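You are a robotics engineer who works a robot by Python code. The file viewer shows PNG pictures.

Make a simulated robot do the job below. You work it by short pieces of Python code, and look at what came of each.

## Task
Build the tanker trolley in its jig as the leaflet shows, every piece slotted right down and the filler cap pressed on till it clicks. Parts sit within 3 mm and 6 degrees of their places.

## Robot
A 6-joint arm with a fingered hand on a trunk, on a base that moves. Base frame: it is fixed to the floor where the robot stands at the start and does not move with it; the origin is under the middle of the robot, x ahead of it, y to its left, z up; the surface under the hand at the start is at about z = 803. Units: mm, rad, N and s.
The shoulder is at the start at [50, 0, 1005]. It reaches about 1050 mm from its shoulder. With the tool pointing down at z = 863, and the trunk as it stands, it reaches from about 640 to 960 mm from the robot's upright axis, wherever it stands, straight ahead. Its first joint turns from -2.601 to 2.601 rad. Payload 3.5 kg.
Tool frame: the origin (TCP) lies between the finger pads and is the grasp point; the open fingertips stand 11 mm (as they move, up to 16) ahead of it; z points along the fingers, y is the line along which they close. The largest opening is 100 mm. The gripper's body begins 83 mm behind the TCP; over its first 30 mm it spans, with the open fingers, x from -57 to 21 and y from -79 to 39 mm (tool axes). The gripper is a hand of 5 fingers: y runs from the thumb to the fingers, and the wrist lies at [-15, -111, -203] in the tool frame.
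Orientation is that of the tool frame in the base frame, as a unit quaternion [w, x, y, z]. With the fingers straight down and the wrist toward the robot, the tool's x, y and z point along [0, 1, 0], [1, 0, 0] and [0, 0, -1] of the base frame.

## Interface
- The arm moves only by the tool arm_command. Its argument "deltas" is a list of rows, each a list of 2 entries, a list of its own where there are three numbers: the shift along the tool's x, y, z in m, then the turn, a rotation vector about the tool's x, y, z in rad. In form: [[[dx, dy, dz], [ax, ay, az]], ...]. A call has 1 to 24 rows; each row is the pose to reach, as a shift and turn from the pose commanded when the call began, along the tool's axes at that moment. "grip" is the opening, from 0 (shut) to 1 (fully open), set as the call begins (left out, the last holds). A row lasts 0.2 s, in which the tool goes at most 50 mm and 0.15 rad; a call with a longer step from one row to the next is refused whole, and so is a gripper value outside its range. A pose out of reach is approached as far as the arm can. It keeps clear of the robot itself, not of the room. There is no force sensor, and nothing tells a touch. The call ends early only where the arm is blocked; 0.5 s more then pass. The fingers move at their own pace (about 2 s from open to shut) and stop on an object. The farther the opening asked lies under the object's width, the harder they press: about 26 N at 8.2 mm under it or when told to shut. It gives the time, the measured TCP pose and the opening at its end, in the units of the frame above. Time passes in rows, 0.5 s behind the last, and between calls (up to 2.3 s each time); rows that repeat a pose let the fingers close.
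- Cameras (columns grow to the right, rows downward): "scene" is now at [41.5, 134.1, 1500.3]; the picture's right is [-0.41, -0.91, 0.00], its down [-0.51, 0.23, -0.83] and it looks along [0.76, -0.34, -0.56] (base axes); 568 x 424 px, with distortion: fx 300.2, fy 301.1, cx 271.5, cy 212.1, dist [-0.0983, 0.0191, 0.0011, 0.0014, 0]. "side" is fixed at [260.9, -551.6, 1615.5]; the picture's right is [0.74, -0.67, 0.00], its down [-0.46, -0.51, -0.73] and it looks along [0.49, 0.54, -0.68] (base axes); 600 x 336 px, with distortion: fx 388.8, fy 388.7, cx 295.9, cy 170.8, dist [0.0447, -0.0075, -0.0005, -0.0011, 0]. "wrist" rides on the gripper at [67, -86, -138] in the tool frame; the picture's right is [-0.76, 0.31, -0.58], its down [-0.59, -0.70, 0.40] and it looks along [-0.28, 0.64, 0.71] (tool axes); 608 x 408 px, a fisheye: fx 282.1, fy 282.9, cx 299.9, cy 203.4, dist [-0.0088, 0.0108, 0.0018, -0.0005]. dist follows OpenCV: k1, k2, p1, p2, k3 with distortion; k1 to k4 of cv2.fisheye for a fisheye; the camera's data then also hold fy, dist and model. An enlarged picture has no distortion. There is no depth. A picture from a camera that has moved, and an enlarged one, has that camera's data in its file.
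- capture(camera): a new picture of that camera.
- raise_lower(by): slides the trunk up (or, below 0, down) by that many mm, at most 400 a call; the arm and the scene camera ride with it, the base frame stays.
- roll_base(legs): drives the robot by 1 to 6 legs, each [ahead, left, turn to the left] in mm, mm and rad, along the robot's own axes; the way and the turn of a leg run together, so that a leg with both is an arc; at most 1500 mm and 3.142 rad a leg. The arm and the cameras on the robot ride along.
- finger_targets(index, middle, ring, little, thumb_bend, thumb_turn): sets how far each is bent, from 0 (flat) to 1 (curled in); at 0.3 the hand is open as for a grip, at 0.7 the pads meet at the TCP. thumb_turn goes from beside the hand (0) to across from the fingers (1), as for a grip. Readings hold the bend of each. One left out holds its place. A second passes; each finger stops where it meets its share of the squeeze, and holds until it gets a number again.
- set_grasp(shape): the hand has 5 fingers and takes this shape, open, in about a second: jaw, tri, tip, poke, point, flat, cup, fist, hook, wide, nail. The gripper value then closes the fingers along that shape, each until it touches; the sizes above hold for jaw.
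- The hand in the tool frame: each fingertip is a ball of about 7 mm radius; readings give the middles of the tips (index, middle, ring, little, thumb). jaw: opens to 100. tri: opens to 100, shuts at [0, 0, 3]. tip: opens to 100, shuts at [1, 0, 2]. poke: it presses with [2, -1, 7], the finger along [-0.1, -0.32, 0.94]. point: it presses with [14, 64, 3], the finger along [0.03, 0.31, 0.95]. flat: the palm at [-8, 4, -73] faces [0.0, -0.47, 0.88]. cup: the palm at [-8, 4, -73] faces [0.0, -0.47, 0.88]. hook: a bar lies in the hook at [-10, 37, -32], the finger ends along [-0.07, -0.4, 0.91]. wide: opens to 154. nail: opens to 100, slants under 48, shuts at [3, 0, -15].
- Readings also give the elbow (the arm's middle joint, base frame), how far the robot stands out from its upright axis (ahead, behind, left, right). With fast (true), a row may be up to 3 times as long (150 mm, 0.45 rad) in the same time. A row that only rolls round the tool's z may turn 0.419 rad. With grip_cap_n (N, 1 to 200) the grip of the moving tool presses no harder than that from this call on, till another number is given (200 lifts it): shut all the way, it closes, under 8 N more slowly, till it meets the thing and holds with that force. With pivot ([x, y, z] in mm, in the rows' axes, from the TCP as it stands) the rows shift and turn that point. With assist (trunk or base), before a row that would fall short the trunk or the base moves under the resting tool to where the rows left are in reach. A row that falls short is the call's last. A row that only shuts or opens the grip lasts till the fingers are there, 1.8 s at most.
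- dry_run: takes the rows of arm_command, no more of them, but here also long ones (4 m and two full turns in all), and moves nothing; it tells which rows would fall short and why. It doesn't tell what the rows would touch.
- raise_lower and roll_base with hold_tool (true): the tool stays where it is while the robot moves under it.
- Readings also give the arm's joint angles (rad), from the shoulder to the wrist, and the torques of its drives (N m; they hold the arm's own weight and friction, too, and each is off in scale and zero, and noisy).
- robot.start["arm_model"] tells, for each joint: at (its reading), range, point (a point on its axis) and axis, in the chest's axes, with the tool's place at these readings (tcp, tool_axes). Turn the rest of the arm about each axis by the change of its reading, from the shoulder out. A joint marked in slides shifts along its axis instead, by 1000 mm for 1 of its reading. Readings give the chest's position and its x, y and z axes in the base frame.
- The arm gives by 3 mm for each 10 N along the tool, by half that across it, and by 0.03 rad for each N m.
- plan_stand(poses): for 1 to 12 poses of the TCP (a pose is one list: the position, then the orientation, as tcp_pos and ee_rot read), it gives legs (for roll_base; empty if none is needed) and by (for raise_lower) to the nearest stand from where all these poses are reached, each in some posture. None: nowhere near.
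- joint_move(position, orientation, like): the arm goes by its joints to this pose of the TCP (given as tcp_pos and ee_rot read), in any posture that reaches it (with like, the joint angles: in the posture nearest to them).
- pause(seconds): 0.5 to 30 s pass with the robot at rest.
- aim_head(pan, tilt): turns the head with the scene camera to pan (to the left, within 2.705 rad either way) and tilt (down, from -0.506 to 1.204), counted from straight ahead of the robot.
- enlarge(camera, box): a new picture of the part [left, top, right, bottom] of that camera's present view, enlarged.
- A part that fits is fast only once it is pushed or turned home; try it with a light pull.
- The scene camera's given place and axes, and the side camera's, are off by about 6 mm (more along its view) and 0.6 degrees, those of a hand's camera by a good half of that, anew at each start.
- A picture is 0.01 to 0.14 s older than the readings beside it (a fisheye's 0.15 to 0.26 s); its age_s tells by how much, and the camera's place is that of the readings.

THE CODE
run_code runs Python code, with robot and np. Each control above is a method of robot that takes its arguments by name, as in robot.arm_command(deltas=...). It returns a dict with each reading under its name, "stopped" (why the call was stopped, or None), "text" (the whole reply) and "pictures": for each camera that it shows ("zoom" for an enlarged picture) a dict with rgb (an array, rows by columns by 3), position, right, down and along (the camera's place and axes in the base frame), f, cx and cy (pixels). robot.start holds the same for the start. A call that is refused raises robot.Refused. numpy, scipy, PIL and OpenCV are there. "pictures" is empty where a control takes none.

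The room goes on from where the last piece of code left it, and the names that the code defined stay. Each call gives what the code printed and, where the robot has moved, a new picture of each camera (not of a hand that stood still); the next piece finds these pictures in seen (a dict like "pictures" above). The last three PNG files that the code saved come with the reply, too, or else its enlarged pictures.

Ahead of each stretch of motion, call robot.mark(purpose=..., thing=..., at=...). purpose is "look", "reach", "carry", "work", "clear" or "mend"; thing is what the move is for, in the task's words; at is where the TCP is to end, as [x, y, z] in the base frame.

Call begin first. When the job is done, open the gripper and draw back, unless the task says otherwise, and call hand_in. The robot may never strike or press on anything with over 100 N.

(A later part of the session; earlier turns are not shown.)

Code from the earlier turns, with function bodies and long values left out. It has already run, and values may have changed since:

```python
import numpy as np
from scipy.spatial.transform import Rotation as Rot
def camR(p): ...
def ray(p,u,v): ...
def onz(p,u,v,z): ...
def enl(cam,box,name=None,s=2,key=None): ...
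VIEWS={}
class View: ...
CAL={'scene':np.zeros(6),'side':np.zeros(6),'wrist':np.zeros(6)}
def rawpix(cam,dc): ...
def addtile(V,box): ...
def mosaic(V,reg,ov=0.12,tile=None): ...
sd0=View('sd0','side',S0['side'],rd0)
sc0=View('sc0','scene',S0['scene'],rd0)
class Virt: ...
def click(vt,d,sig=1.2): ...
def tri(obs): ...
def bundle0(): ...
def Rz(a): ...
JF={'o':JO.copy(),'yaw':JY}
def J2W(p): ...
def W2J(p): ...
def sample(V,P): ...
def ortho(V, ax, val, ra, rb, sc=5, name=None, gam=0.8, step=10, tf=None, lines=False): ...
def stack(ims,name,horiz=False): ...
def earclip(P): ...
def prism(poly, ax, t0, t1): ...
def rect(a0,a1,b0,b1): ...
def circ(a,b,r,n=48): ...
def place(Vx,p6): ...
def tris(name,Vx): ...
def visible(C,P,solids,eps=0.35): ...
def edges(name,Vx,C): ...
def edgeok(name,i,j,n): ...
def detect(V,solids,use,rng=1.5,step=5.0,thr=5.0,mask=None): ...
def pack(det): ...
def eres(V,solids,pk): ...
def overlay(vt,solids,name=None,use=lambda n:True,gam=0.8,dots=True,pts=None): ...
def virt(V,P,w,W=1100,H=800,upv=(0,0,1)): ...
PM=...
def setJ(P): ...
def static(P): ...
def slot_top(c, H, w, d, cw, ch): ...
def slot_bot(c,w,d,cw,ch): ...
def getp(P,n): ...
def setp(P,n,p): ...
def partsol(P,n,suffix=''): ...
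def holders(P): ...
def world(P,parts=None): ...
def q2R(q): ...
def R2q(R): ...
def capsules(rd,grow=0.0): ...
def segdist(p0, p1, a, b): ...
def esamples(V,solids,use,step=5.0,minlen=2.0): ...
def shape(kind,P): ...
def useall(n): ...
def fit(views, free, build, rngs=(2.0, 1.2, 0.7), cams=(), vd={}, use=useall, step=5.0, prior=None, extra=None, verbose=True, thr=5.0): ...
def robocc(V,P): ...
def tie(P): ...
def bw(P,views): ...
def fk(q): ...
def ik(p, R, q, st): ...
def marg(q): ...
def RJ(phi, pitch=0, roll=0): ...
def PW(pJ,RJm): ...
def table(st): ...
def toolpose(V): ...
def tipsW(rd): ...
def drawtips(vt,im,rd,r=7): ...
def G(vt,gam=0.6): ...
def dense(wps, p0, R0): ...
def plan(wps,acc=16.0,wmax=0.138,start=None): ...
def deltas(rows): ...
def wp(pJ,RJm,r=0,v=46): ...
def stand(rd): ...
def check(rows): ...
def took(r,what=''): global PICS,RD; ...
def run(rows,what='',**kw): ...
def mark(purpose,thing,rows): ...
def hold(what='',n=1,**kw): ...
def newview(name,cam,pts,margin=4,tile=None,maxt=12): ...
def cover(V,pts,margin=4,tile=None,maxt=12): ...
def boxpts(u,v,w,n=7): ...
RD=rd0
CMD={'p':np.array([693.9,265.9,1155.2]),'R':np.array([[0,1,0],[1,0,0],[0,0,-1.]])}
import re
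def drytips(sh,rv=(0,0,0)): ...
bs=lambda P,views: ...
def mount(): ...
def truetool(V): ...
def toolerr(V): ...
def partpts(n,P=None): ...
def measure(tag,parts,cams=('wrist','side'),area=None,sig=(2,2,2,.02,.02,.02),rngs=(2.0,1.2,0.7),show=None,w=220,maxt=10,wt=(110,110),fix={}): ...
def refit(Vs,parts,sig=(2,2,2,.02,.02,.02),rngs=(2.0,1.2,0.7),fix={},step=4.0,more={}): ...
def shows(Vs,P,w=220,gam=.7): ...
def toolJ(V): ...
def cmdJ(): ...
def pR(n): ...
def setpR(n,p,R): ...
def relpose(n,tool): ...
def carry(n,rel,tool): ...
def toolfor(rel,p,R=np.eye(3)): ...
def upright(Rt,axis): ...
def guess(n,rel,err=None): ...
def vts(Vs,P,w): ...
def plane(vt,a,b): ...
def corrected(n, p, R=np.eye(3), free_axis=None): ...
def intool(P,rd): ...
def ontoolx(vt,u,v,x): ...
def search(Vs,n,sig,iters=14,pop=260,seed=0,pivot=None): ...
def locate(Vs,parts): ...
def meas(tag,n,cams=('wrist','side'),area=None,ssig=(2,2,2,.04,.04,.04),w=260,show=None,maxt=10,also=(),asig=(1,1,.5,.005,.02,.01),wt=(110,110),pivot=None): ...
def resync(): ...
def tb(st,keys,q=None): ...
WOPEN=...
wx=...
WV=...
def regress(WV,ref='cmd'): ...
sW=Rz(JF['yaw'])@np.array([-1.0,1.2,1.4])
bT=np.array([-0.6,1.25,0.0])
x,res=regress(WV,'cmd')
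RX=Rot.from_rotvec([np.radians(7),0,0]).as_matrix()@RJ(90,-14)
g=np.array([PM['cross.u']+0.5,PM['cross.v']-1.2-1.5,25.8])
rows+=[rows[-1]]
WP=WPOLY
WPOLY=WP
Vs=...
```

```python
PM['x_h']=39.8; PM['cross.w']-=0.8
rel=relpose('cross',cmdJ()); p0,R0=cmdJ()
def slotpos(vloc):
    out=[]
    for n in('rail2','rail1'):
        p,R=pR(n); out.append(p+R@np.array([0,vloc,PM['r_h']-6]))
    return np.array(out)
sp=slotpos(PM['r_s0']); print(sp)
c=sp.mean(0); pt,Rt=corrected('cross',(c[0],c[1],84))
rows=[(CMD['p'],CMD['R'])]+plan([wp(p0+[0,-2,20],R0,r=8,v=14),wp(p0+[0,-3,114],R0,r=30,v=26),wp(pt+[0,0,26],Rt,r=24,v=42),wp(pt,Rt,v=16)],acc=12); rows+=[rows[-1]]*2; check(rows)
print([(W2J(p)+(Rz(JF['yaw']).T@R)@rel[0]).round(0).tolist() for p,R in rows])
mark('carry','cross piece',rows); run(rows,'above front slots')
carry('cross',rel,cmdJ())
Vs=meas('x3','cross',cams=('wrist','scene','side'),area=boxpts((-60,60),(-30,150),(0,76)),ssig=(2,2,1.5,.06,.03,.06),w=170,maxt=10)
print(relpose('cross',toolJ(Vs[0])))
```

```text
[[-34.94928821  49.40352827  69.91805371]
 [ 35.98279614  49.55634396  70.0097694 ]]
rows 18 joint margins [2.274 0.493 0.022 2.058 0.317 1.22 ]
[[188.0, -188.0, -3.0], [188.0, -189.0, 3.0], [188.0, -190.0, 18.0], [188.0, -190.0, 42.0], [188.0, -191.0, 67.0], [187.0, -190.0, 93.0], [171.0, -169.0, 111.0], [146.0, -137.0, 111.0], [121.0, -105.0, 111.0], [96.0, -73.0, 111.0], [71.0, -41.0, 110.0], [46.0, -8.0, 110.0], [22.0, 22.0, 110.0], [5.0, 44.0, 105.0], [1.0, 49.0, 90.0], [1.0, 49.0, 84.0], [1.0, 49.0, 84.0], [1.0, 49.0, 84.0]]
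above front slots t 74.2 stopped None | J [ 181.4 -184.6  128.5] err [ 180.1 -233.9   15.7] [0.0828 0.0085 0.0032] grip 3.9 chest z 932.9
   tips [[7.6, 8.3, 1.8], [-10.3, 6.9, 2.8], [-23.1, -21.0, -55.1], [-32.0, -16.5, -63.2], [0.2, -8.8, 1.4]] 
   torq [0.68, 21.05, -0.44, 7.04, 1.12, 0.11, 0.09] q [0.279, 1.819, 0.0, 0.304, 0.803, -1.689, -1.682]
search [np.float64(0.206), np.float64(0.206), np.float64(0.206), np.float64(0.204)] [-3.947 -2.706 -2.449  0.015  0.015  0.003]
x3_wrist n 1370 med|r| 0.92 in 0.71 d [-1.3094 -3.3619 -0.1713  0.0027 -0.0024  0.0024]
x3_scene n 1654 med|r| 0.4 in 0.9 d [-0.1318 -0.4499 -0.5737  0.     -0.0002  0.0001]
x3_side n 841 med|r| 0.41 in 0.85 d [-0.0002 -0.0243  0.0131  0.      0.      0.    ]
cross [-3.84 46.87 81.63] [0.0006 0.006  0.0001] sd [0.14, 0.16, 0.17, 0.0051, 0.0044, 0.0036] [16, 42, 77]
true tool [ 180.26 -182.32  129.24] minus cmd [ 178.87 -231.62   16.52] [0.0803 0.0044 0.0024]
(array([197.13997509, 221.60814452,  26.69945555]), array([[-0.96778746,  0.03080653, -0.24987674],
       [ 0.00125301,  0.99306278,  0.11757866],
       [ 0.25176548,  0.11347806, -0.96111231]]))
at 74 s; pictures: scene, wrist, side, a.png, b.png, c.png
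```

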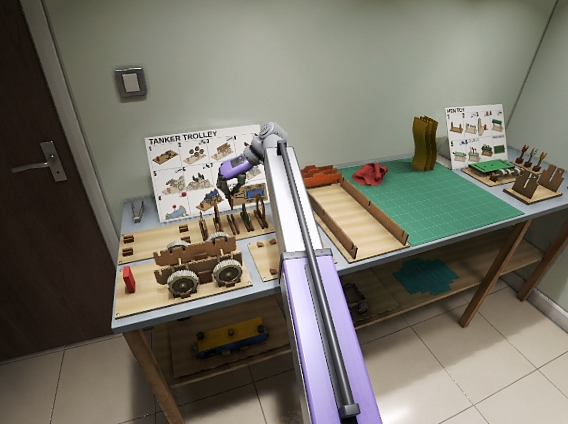

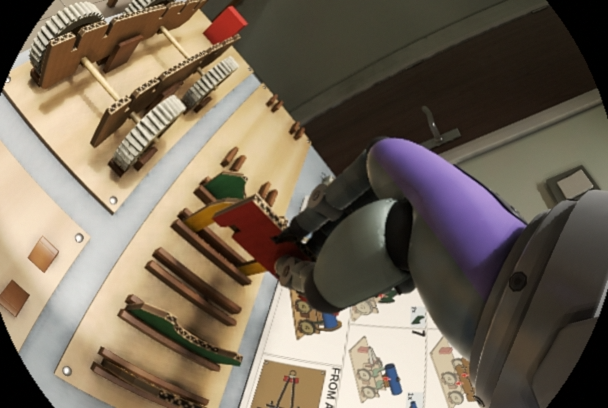

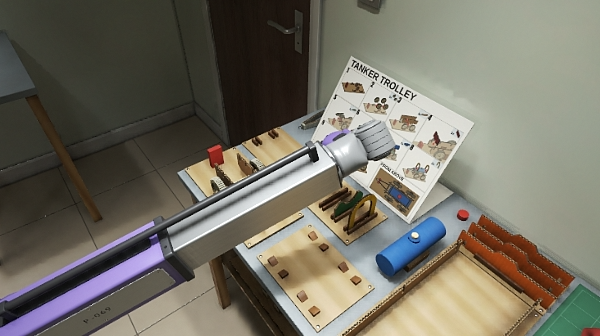

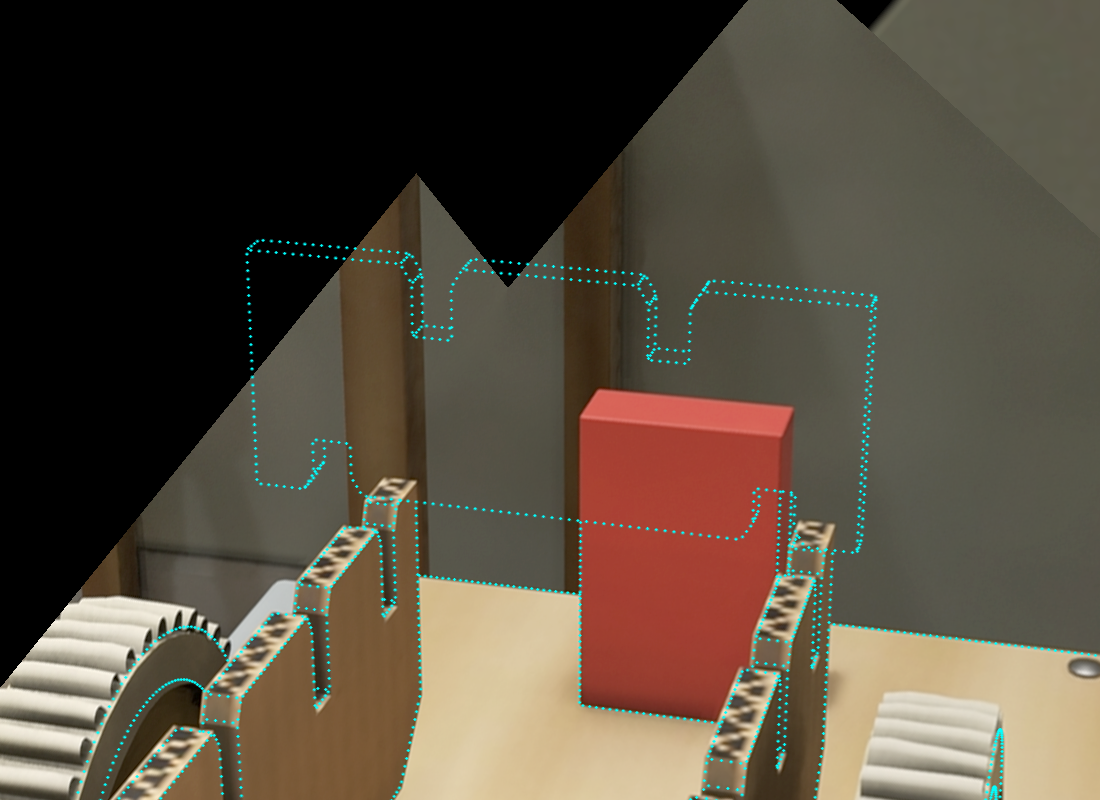

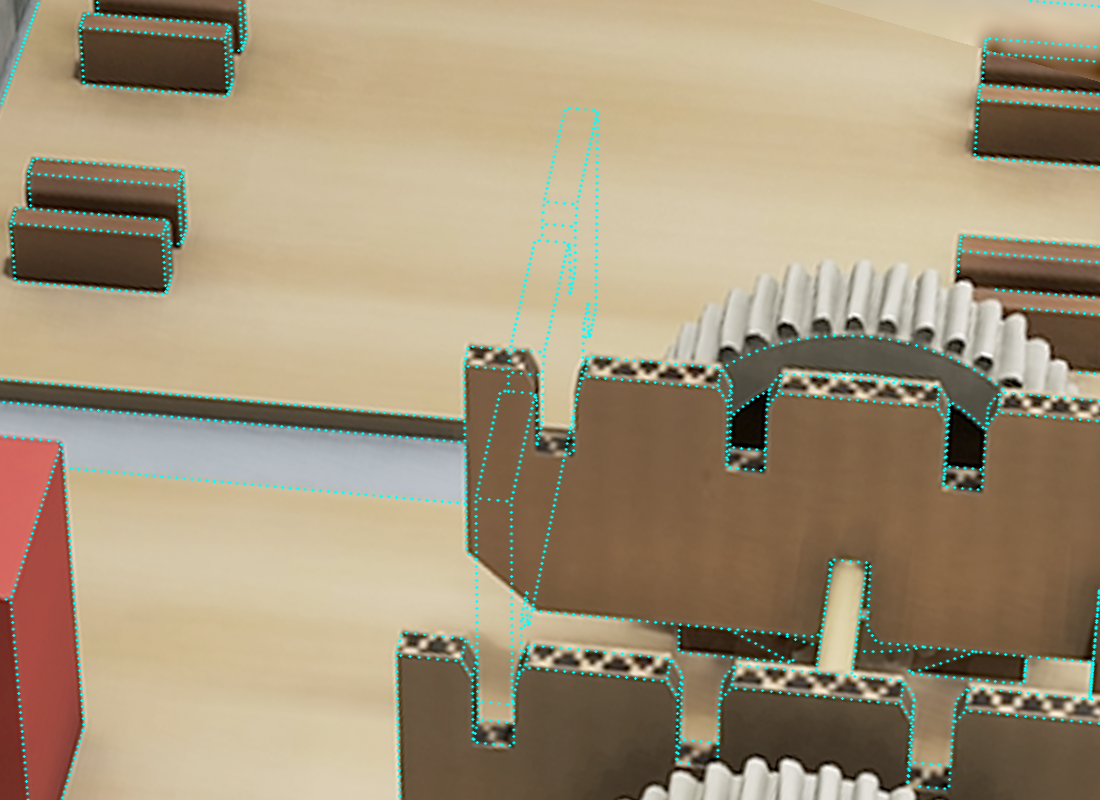

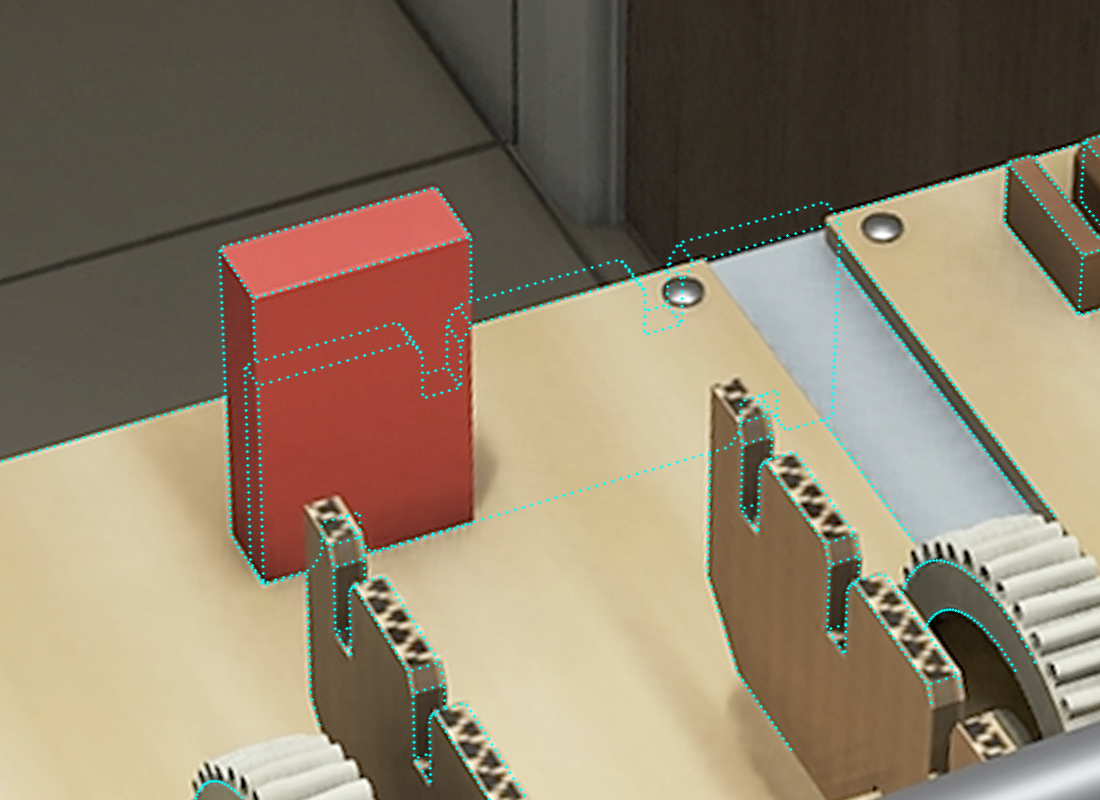

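```python
print(RD['text']); print(RD.keys())
oldrows=rows
CMD['p'],CMD['R']=np.array(RD['tcp_pos']),q2R(RD['ee_rot'])
ps,Rs=resync(); CMD['R']=Rs; ps,Rs=resync(); CMD['p'],CMD['R']=ps,Rs; print(cmdJ())
print([W2J(p).round(0).tolist() for p,R in oldrows])
```

```text
clock: 74.2
tcp_pos: [826.1, -78.2, 938.9]
ee_rot: [0.124, 0.048, 0.99, 0.055]
grip_width: 3.9
shape: tri
bend: [0.7, 0.7, 1.0, 1.0, 0.69, 1.0]
fingertips: [[7.6, 8.3, 1.8], [-10.3, 6.9, 2.8], [-23.1, -21.0, -55.1], [-32.0, -16.5, -63.2], [0.2, -8.8, 1.4]]
joint angles: [0.279, 1.819, 0.0, 0.304, 0.803, -1.689, -1.682]
joint torques: [0.68, 21.05, -0.44, 7.04, 1.12, 0.11, 0.09]
elbow: [690.4, -180.3, 1100.2]
out of reach, approached as far as the arm can: row 7 (row 7: the arm would meet the robot's body; short by 21.0 mm and 0.0 rad)
joints allow a turn about the tool's z of: [0.0, -0.175]
trunk travel left (down, up): [-430.0, 280.0]
robot x, y, heading: [1.5, -0.2, 0.004]
stands out: [870.0, 310.0, 310.0, 310.0]
chest position: [1.2, 0.8, 932.9]
chest axes: [[1.0, 0.0, -0.0012], [0.0, 1.0, -0.0002], [0.0012, 0.0002, 1.0]]
head pan, tilt: [-0.417, 0.595]
dict_keys(['stopped', 'text', 'clock', 'tcp_pos', 'ee_rot', 'grip_width', 'shape', 'bend', 'fingertips', 'joint angles', 'joint torques', 'elbow', 'out of reach, approached as far as the arm can', "joints allow a turn about the tool's z of", 'trunk travel left (down, up)', 'robot x, y, heading', 'stands out', 'chest position', 'chest axes', 'head pan, tilt'])
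resync shift [ 1.34 -0.45 -1.03] [-0.0016 -0.0001  0.0011]
resync shift [ 1.34 -0.49 -1.04] [0. 0. 0.]
(array([ 182.82048492, -184.98431571,  127.41332726]), array([[-0.97026387,  0.00020425,  0.24204956],
       [ 0.02903473,  0.99287735,  0.11554888],
       [-0.24030193,  0.11914075, -0.96335895]]))
[[189.0, -191.0, 26.0], [189.0, -191.0, 32.0], [189.0, -193.0, 46.0], [189.0, -193.0, 70.0], [189.0, -193.0, 96.0], [188.0, -192.0, 122.0], [172.0, -172.0, 140.0], [147.0, -139.0, 140.0], [122.0, -107.0, 139.0], [97.0, -74.0, 139.0], [72.0, -42.0, 139.0], [47.0, -9.0, 139.0], [23.0, 22.0, 139.0], [6.0, 44.0, 134.0], [1.0, 49.0, 118.0], [1.0, 49.0, 113.0], [1.0, 49.0, 113.0], [1.0, 49.0, 113.0]]
at 74 s; pictures: scene, wrist, side
```

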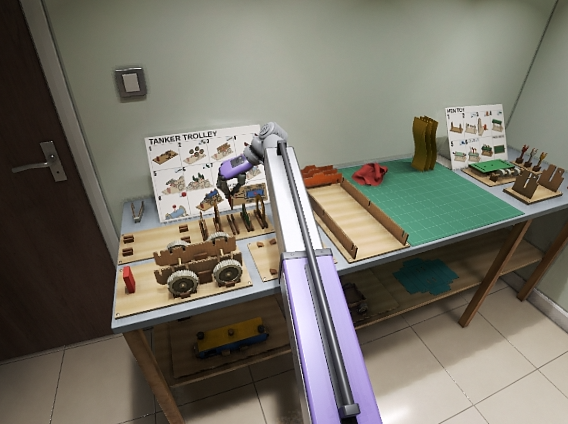

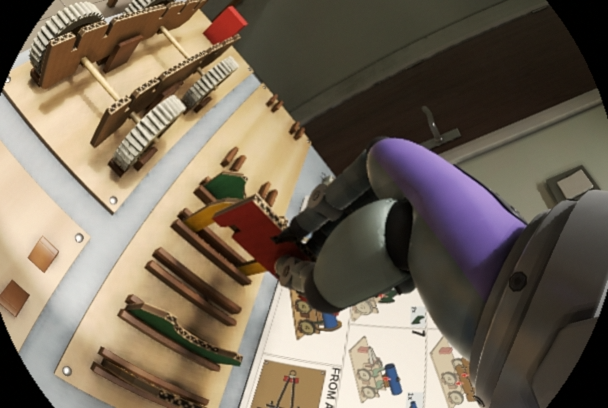

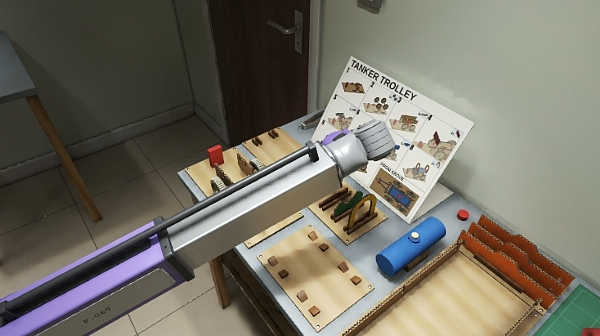

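```python
def dry(rows):
    t=robot.dry_run(deltas=deltas(rows))['text']; return t.split('\n')[0]
_run=run
def run(rows,what='',**kw):
    if len(rows)>2 or np.linalg.norm(rows[-1][0]-CMD['p'])>0.01:
        d=dry(rows); assert d.startswith('every row'),d
    r=_run(rows,what,**kw)
    bad=[k for k in RD if k.startswith('out of reach') or 'short' in k or 'block' in k]
    assert not bad and not RD['stopped'],(RD['text'],)
    return r
carry('cross',rel,cmdJ())
Vs=meas('x4','cross',cams=('wrist','scene'),area=boxpts((137,240),(-250,-130),(0,90)),ssig=(2,2,1.5,.06,.03,.06),w=170,maxt=10)
print(relpose('cross',toolJ(Vs[0])))
rel=relpose('cross',cmdJ()); p0,R0=cmdJ(); pt,Rt=corrected('cross',(c[0],c[1],84)); print(pt,Rt.round(2))
Rm=Rot.from_rotvec([0,np.radians(-6),0]).as_matrix()@Rt
for nm,wps in(('direct',[wp((120,-150,133),Rt,r=40),wp(pt+[0,0,22],Rt,r=20),wp(pt,Rt,v=16)]),('lean',[wp((120,-150,133),Rm,r=40),wp(pt+[0,0,22],Rt,r=20),wp(pt,Rt,v=16)])):
    rows=plan(wps,acc=12); check(rows); print(nm,dry(rows))
```

```text
search [np.float64(0.743), np.float64(0.742), np.float64(0.742), np.float64(0.742)] [ 0.546  1.099  0.733 -0.008 -0.007 -0.038]
x4_wrist n 1855 med|r| 0.54 in 0.74 d [-1.3489 -2.3996  0.3156  0.0009 -0.0013 -0.0001]
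x4_scene n 2141 med|r| 0.4 in 0.86 d [ 0.1222 -0.6133 -0.8383  0.0003 -0.     -0.0002]
cross [ 182.46 -181.5    99.55] [ 0.0729 -0.0002 -0.033 ] sd [0.11, 0.09, 0.12, 0.0028, 0.0029, 0.0019] [76, 108]
true tool [ 180.69 -182.46  128.48] minus cmd [-2.13  2.53  1.07] [ 0.0006 -0.0009 -0.0018]
(array([ 5.2914084 , -2.51599065, 28.40992415]), array([[-0.97024727, -0.01874471, -0.24138947],
       [-0.03100739,  0.9984087 ,  0.0471021 ],
       [ 0.24012244,  0.05318554, -0.96928454]]))
[  0.96311669  48.05122179 112.04671587] [[-0.97 -0.03  0.24]
 [-0.02  1.    0.05]
 [-0.24  0.05 -0.97]]
rows 11 joint margins [2.288 0.5   0.032 2.067 0.305 1.32 ]
direct would fall short: row 1, 2, 3, 4, 5, 6, 7, 8, 9, 10, 11 (row 1: the arm would meet the robot's body; short by 4.0 mm and 0.0 rad; another posture of the arm reaches the last pose; with assist the robot looks for a place from which the rows are in reach)
rows 11 joint margins [2.288 0.5   0.034 2.066 0.323 1.285]
lean would fall short: row 7, 8, 9, 10, 11 (row 7: the arm would meet the robot's body; short by 27.0 mm and 0.017 rad; another posture of the arm reaches the last pose; with assist the robot looks for a place from which the rows are in reach)
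at 74 s; pictures: scene, wrist, side, a.png, b.png
```

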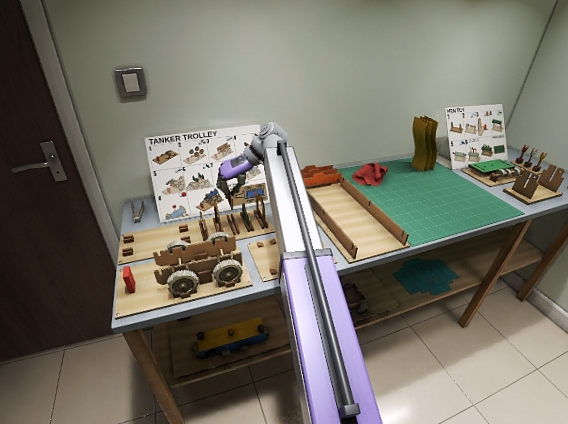

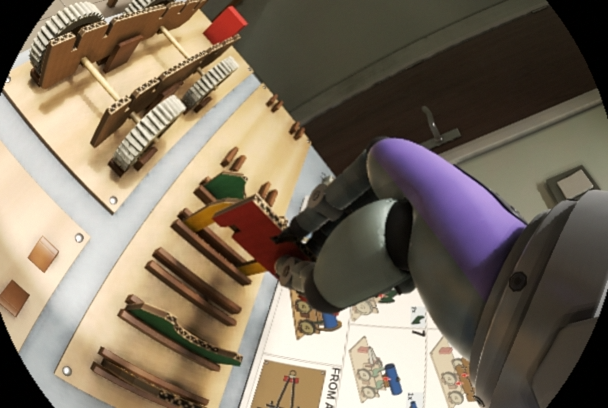

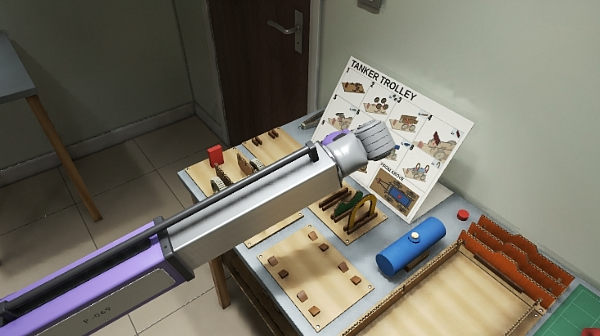

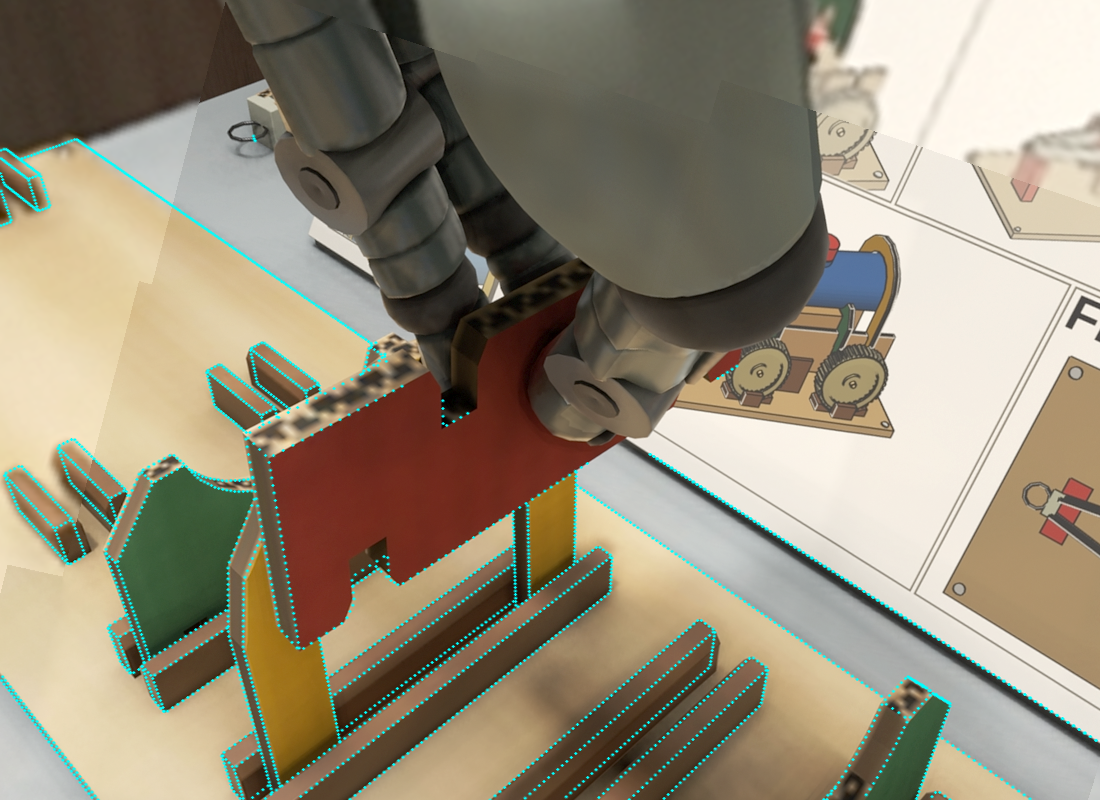

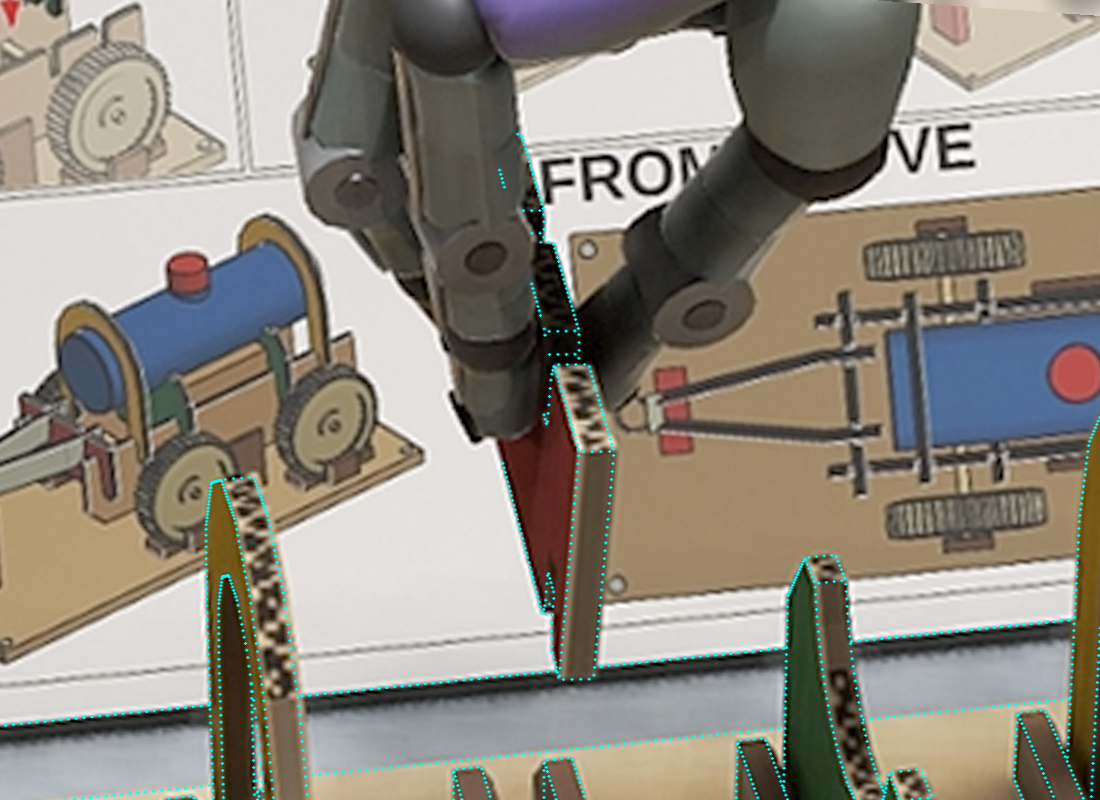

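```python
PM['x_sd']=12.5
sd_,det=fit(Vs[:1],{'x_sd':2,'x_td':1,'x_h':.5,'s_cw':.5,'s_ch':.5},lambda P,v:{V.name:world(P) for V in v},rngs=(1.2,.6),use=lambda k:k.startswith('cross'),step=1.5); print({k:round(PM[k],2) for k in sd_})
st=stand(RD); qn=ik(CMD['p'],CMD['R'],np.array(RD['joint angles']),st); print(qn)
def posefrom(q): p,R=fk(q); Rb=Rz(st[2]); return Rb@p+[st[0],st[1],st[3]],Rb@R
LIM={}
for j7 in(-2.1,-1.9,-1.7,-1.55,-1.4,-1.25,-1.1,-.9,-.6,0,1.0,1.7):
    q1=qn.copy(); q1[5]=-1.1; q2=q1.copy(); q2[6]=j7; rws=[posefrom(q1),posefrom((q1+q2)/2),posefrom(q2)]; js=np.linspace(-1.15,-1.99,21)
    for j6 in js: q=q2.copy(); q[5]=j6; rws.append(posefrom(q))
    t=dry(rws); m=re.search(r'short: row (\d+)',t); LIM[j7]=js[int(m.group(1))-5] if m else -2; print(j7,round(LIM[j7],2),t[t.find('('):][:60])
for w_,lab in((112,'pre'),(78,'seat')):
    print(lab,ik(*PW((1,48,w_),Rt),qn,st).round(2))
```

```text
x4_wrist n 158 med|r| 0.23 in 0.85 d 
{'x_sd': 12.84, 'x_td': 11.93, 'x_h': 39.85, 's_cw': 1.9, 's_ch': 3.43}
[ 0.28141389  1.81589407  0.          0.30403643  0.80115085 -1.68772643 -1.68364721]
-2.1 -2 h
-1.9 -1.95 (row 24: the arm would meet the robot's body; short by 11.0 
-1.7 -1.7 (row 18: the arm would meet the robot's body; short by 8.0 m
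-1.55 -1.57 (row 15: the arm would meet the robot's body; short by 7.0 m
-1.4 -1.49 (row 13: the arm would meet the robot's body; short by 4.0 m
-1.25 -1.53 (row 14: the arm would meet the robot's body; short by 10.0 
-1.1 -1.61 (row 16: the arm would meet the robot's body; short by 9.0 m
-0.9 -1.78 (row 20: the arm would meet the robot's body; short by 8.0 m
-0.6 -2 h
0 -2 h
1.0 -2 h
1.7 -1.95 (row 3: joint 3 at its end (1 is at the shoulder); short by 
pre [-0.08  1.88  0.    0.13  0.65 -1.53 -1.42]
seat [-0.08  1.83  0.    0.12  0.65 -1.49 -1.45]
at 74 s; pictures: scene, wrist, side
```

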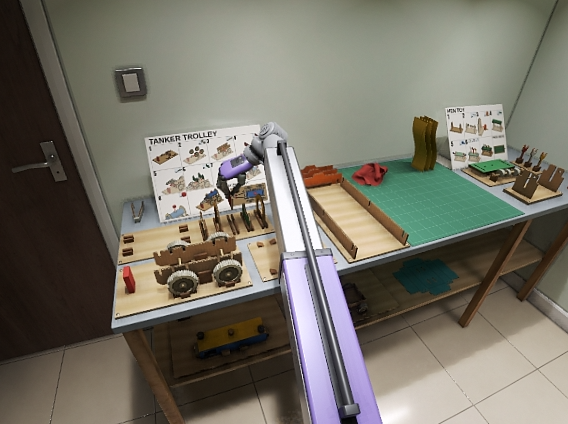

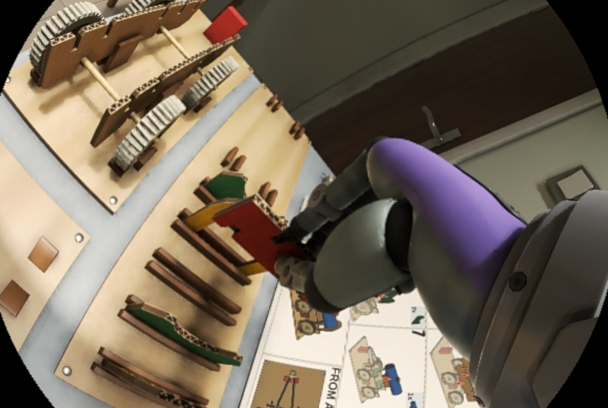

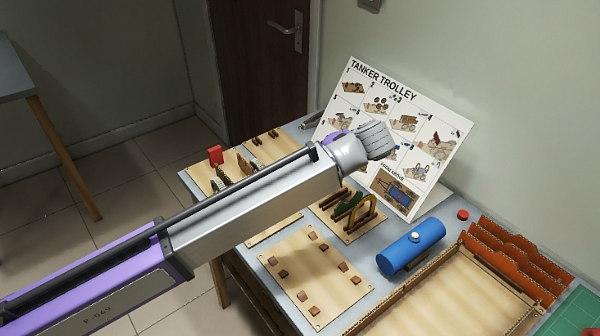

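```python
mark('carry','cross piece',CMD['p'])
took(robot.raise_lower(by=200,hold_tool=True),'trunk up'); ps,Rs=resync()
if np.linalg.norm(ps-CMD['p'])>0.8: CMD['p'],CMD['R']=ps,Rs
pt,Rt=corrected('cross',(c[0],c[1],82.5))
rows=plan([wp((120,-150,135),Rt,r=40,v=42),wp(pt+[0,0,22],Rt,r=20,v=42),wp(pt,Rt,v=16)],acc=12); rows+=[rows[-1]]*2; check(rows)
print([(W2J(p)+(Rz(JF['yaw']).T@R)@rel[0]).round(0).tolist() for p,R in rows])
mark('carry','cross piece',rows); run(rows,'above front slots')
carry('cross',rel,cmdJ())
Vs=meas('x5','cross',cams=('wrist','scene','side'),area=boxpts((-60,60),(-30,150),(0,76)),ssig=(2,2,1.5,.04,.03,.04),w=170,maxt=10,show=J2W((0,50,90)))
print(relpose('cross',toolJ(Vs[0])))
```

```text
trunk up t 77.7 stopped None | J [ 183.1 -184.   126.4] err [ 0.3  1.  -1.1] [ 0.0016  0.0002 -0.0011] grip 2.2 chest z 1134.1
   tips [[8.5, 6.9, 1.9], [-8.7, 7.1, 2.2], [-23.1, -21.0, -55.1], [-32.0, -16.5, -63.2], [-1.4, -9.3, 3.0]] 
   torq [0.29, 22.04, -0.53, 0.16, 1.04, -0.12, 0.12] q [0.279, 1.557, 0.0, 0.279, 0.799, -1.506, -1.871]
resync shift [-0.29 -0.06  0.22] [ 0.0001 -0.0002  0.    ]
rows 13 joint margins [2.288 0.83  0.057 2.072 0.501 1.134]
[[177.0, -179.0, 100.0], [161.0, -171.0, 102.0], [136.0, -155.0, 105.0], [108.0, -127.0, 107.0], [85.0, -92.0, 106.0], [64.0, -55.0, 106.0], [42.0, -19.0, 105.0], [21.0, 15.0, 105.0], [6.0, 41.0, 103.0], [1.0, 49.0, 89.0], [1.0, 49.0, 82.0], [1.0, 49.0, 82.0], [1.0, 49.0, 82.0]]
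above front slots t 80.6 stopped None | J [ -1.1  50.2 111.2] err [-2.   2.1  0.6] [-0.0017 -0.0006 -0.005 ] grip 2.2 chest z 1134.1
   tips [[8.1, 6.1, 1.9], [-8.7, 7.1, 2.2], [-23.1, -21.0, -55.1], [-32.0, -16.5, -63.2], [-1.4, -9.3, 3.0]] 
   torq [0.45, 16.62, -0.6, -0.1, 0.93, 0.17, 0.07] q [-0.087, 1.541, 0.0, 0.094, 0.684, -1.264, -1.628]
search [np.float64(0.705), np.float64(0.705), np.float64(0.705), np.float64(0.704)] [-0.382 -2.66   0.277  0.03   0.004  0.067]
x5_wrist n 1332 med|r| 0.64 in 0.76 d [-2.2272  0.0891 -1.4117  0.0003 -0.0006  0.0004]
x5_scene n 1227 med|r| 0.36 in 0.89 d [ 0.0534  0.4588  0.1175  0.0004 -0.0002  0.0002]
x5_side n 1677 med|r| 0.58 in 0.81 d [ 0.0047 -0.0331  0.0146  0.      0.     -0.0001]
cross [ 0.01 47.51 82.59] [0.0278 0.0039 0.0665] sd [0.08, 0.1, 0.13, 0.0025, 0.0022, 0.0016] [75, 124, 134]
true tool [ -1.67  49.11 110.8 ] minus cmd [-2.63  1.05  0.25] [-0.0016 -0.0011 -0.0042]
(array([ 5.20601768, -2.90610421, 27.66638448]), array([[-0.96852382,  0.04079618, -0.24555504],
       [ 0.03774877,  0.99914083,  0.01710631],
       [ 0.24604194,  0.00729847, -0.9692317 ]]))
at 81 s; pictures: scene, wrist, side, a.png, b.png, c.png
```

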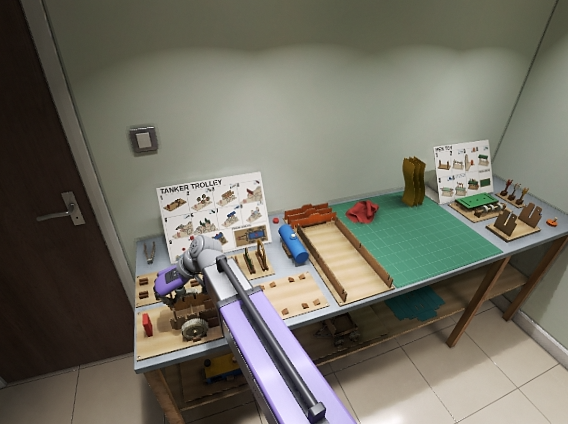

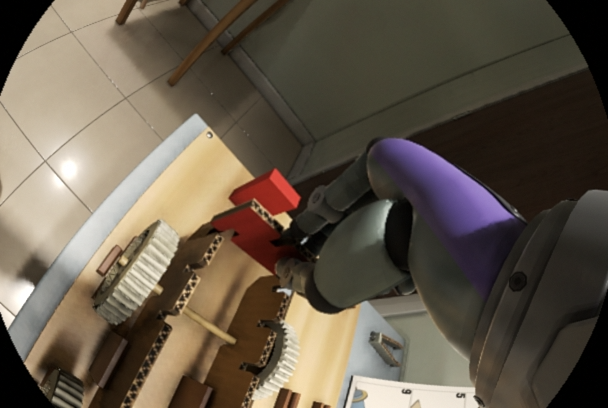

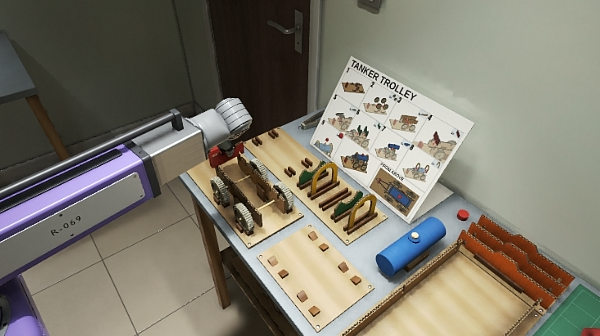

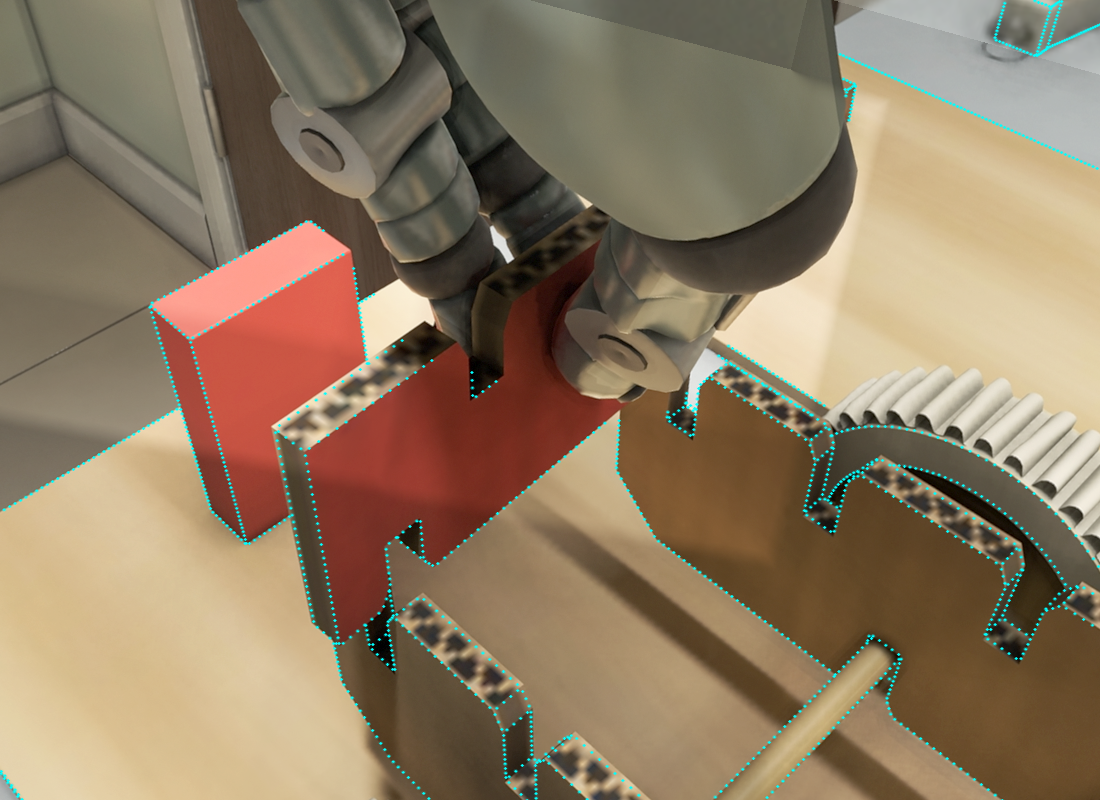

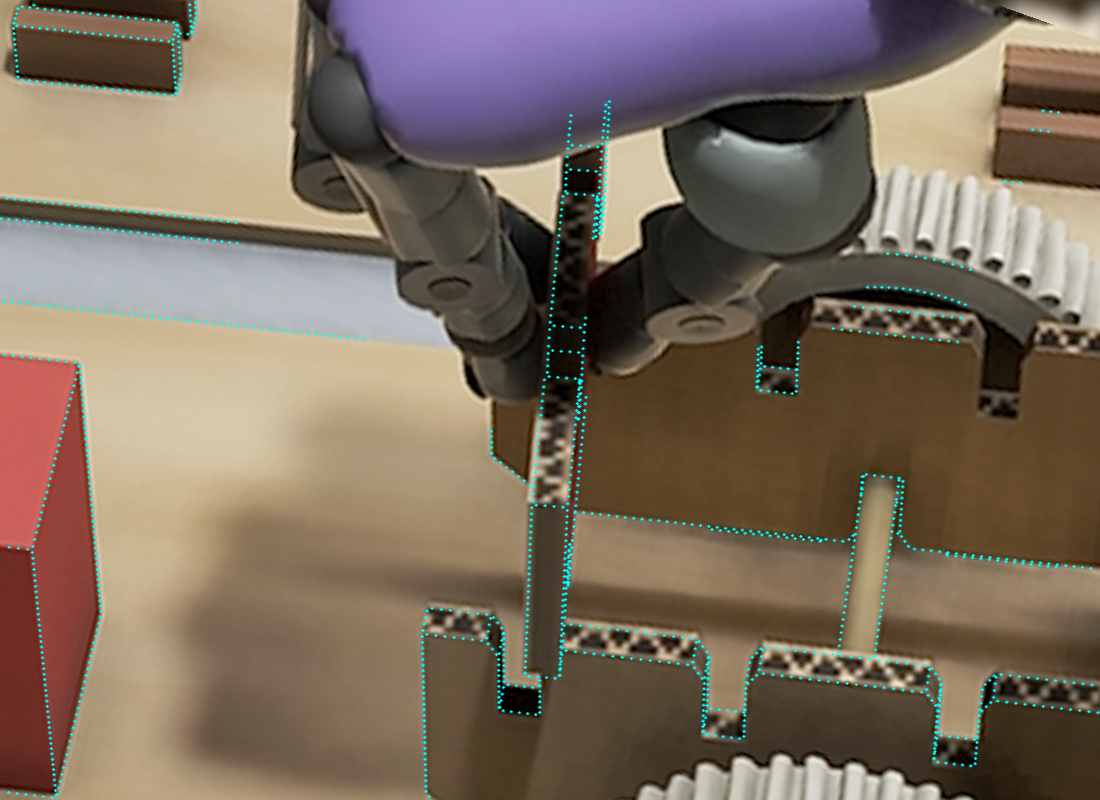

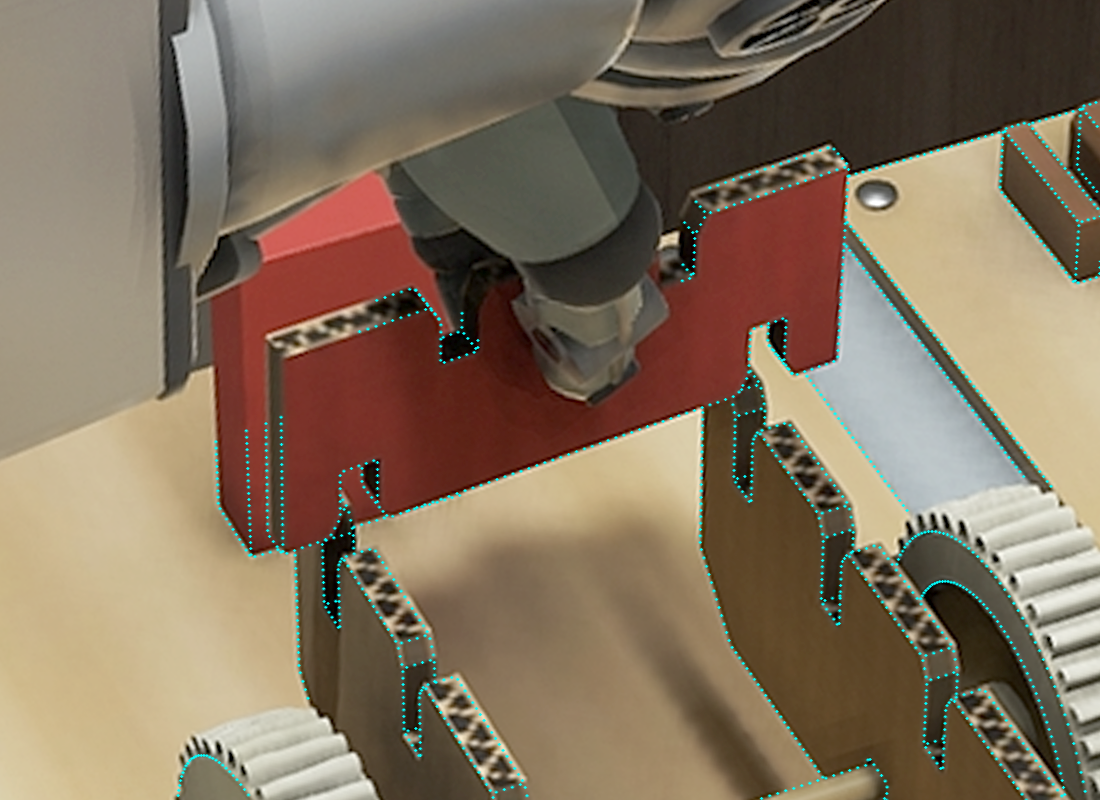

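```python
rel=relpose('cross',cmdJ())
p1,R1=corrected('cross',(c[0],c[1],77)); p2,R2=corrected('cross',(c[0],c[1],65.5))
rows=plan([wp(p1,R1,r=2,v=6),wp(p2,R2,v=6)],acc=5,wmax=0.04); rows+=[rows[-1]]*2; check(rows)
mark('carry','cross piece',rows); run(rows,'cross at slots')
carry('cross',rel,cmdJ())
Vs=meas('x6','cross',cams=('wrist','scene','side'),area=boxpts((-60,60),(-30,150),(0,76)),ssig=(1,1.5,1,.03,.02,.04),w=170,maxt=10,show=J2W((0,50,80)),also=('rail1','rail2'),asig=(1,.5,.2,.002,.01,.008))
print(relpose('cross',toolJ(Vs[0]))); print(slotpos(PM['r_s0']))
```

```text
rows 12 joint margins [2.461 0.85  0.091 2.177 0.743 1.372]
cross at slots t 83.0 stopped None | J [ 1.2 52.  94.6] err [-0.2  1.3  1.1] [ 0.0034 -0.0051  0.002 ] grip 2.1 chest z 1134.2
   tips [[8.1, 6.1, 1.9], [-8.7, 7.1, 2.2], [-23.1, -21.0, -55.1], [-32.0, -16.5, -63.2], [-1.4, -9.3, 3.0]] 
   torq [0.38, 17.09, -0.49, -1.22, 0.84, 0.17, 0.09] q [-0.106, 1.515, 0.0, 0.089, 0.648, -1.19, -1.58]
search [np.float64(0.672), np.float64(0.671), np.float64(0.671), np.float64(0.67)] [ 0.848 -0.347 -0.141  0.017 -0.001 -0.007]
x6_wrist n 1277 med|r| 0.52 in 0.76 d [-1.3016  0.6343 -1.0519  0.0002  0.0006 -0.0003]
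x6_scene n 1100 med|r| 0.37 in 0.91 d [-0.0523  0.4194  0.3251  0.0004 -0.0001  0.0003]
x6_side n 2281 med|r| 0.59 in 0.82 d [ 0.0346 -0.0374  0.0276  0.      0.      0.    ]
cross [ 1.5  49.51 65.16] [ 0.0099 -0.0004 -0.0047] sd [0.1, 0.1, 0.13, 0.0026, 0.0024, 0.0017] [72, 114, 144]
rail1 [35.72 -0.23 23.96] [-0.0013  0.004  -0.0015] sd [0.07, 0.08, 0.1, 0.001, 0.0014, 0.0006] [146, 22, 327]
rail2 [-35.42  -0.28  23.78] [ 0.0008  0.0001 -0.008 ] sd [0.07, 0.08, 0.11, 0.0011, 0.0014, 0.0005] [152, 134, 284]
true tool [-0.19 51.34 94.03] minus cmd [-1.6  0.6  0.6] [ 0.003  -0.0048  0.0001]
(array([ 5.48378086, -2.4010237 , 28.35618778]), array([[-0.96805285,  0.03081696, -0.2488453 ],
       [ 0.0287333 ,  0.99951506,  0.01200209],
       [ 0.2490945 ,  0.00446852, -0.96846888]]))
[[-35.02021383  49.32089914  69.93336504]
 [ 35.97196243  49.46276567  70.010467  ]]
at 83 s; pictures: scene, wrist, side, a.png, b.png, c.png
```

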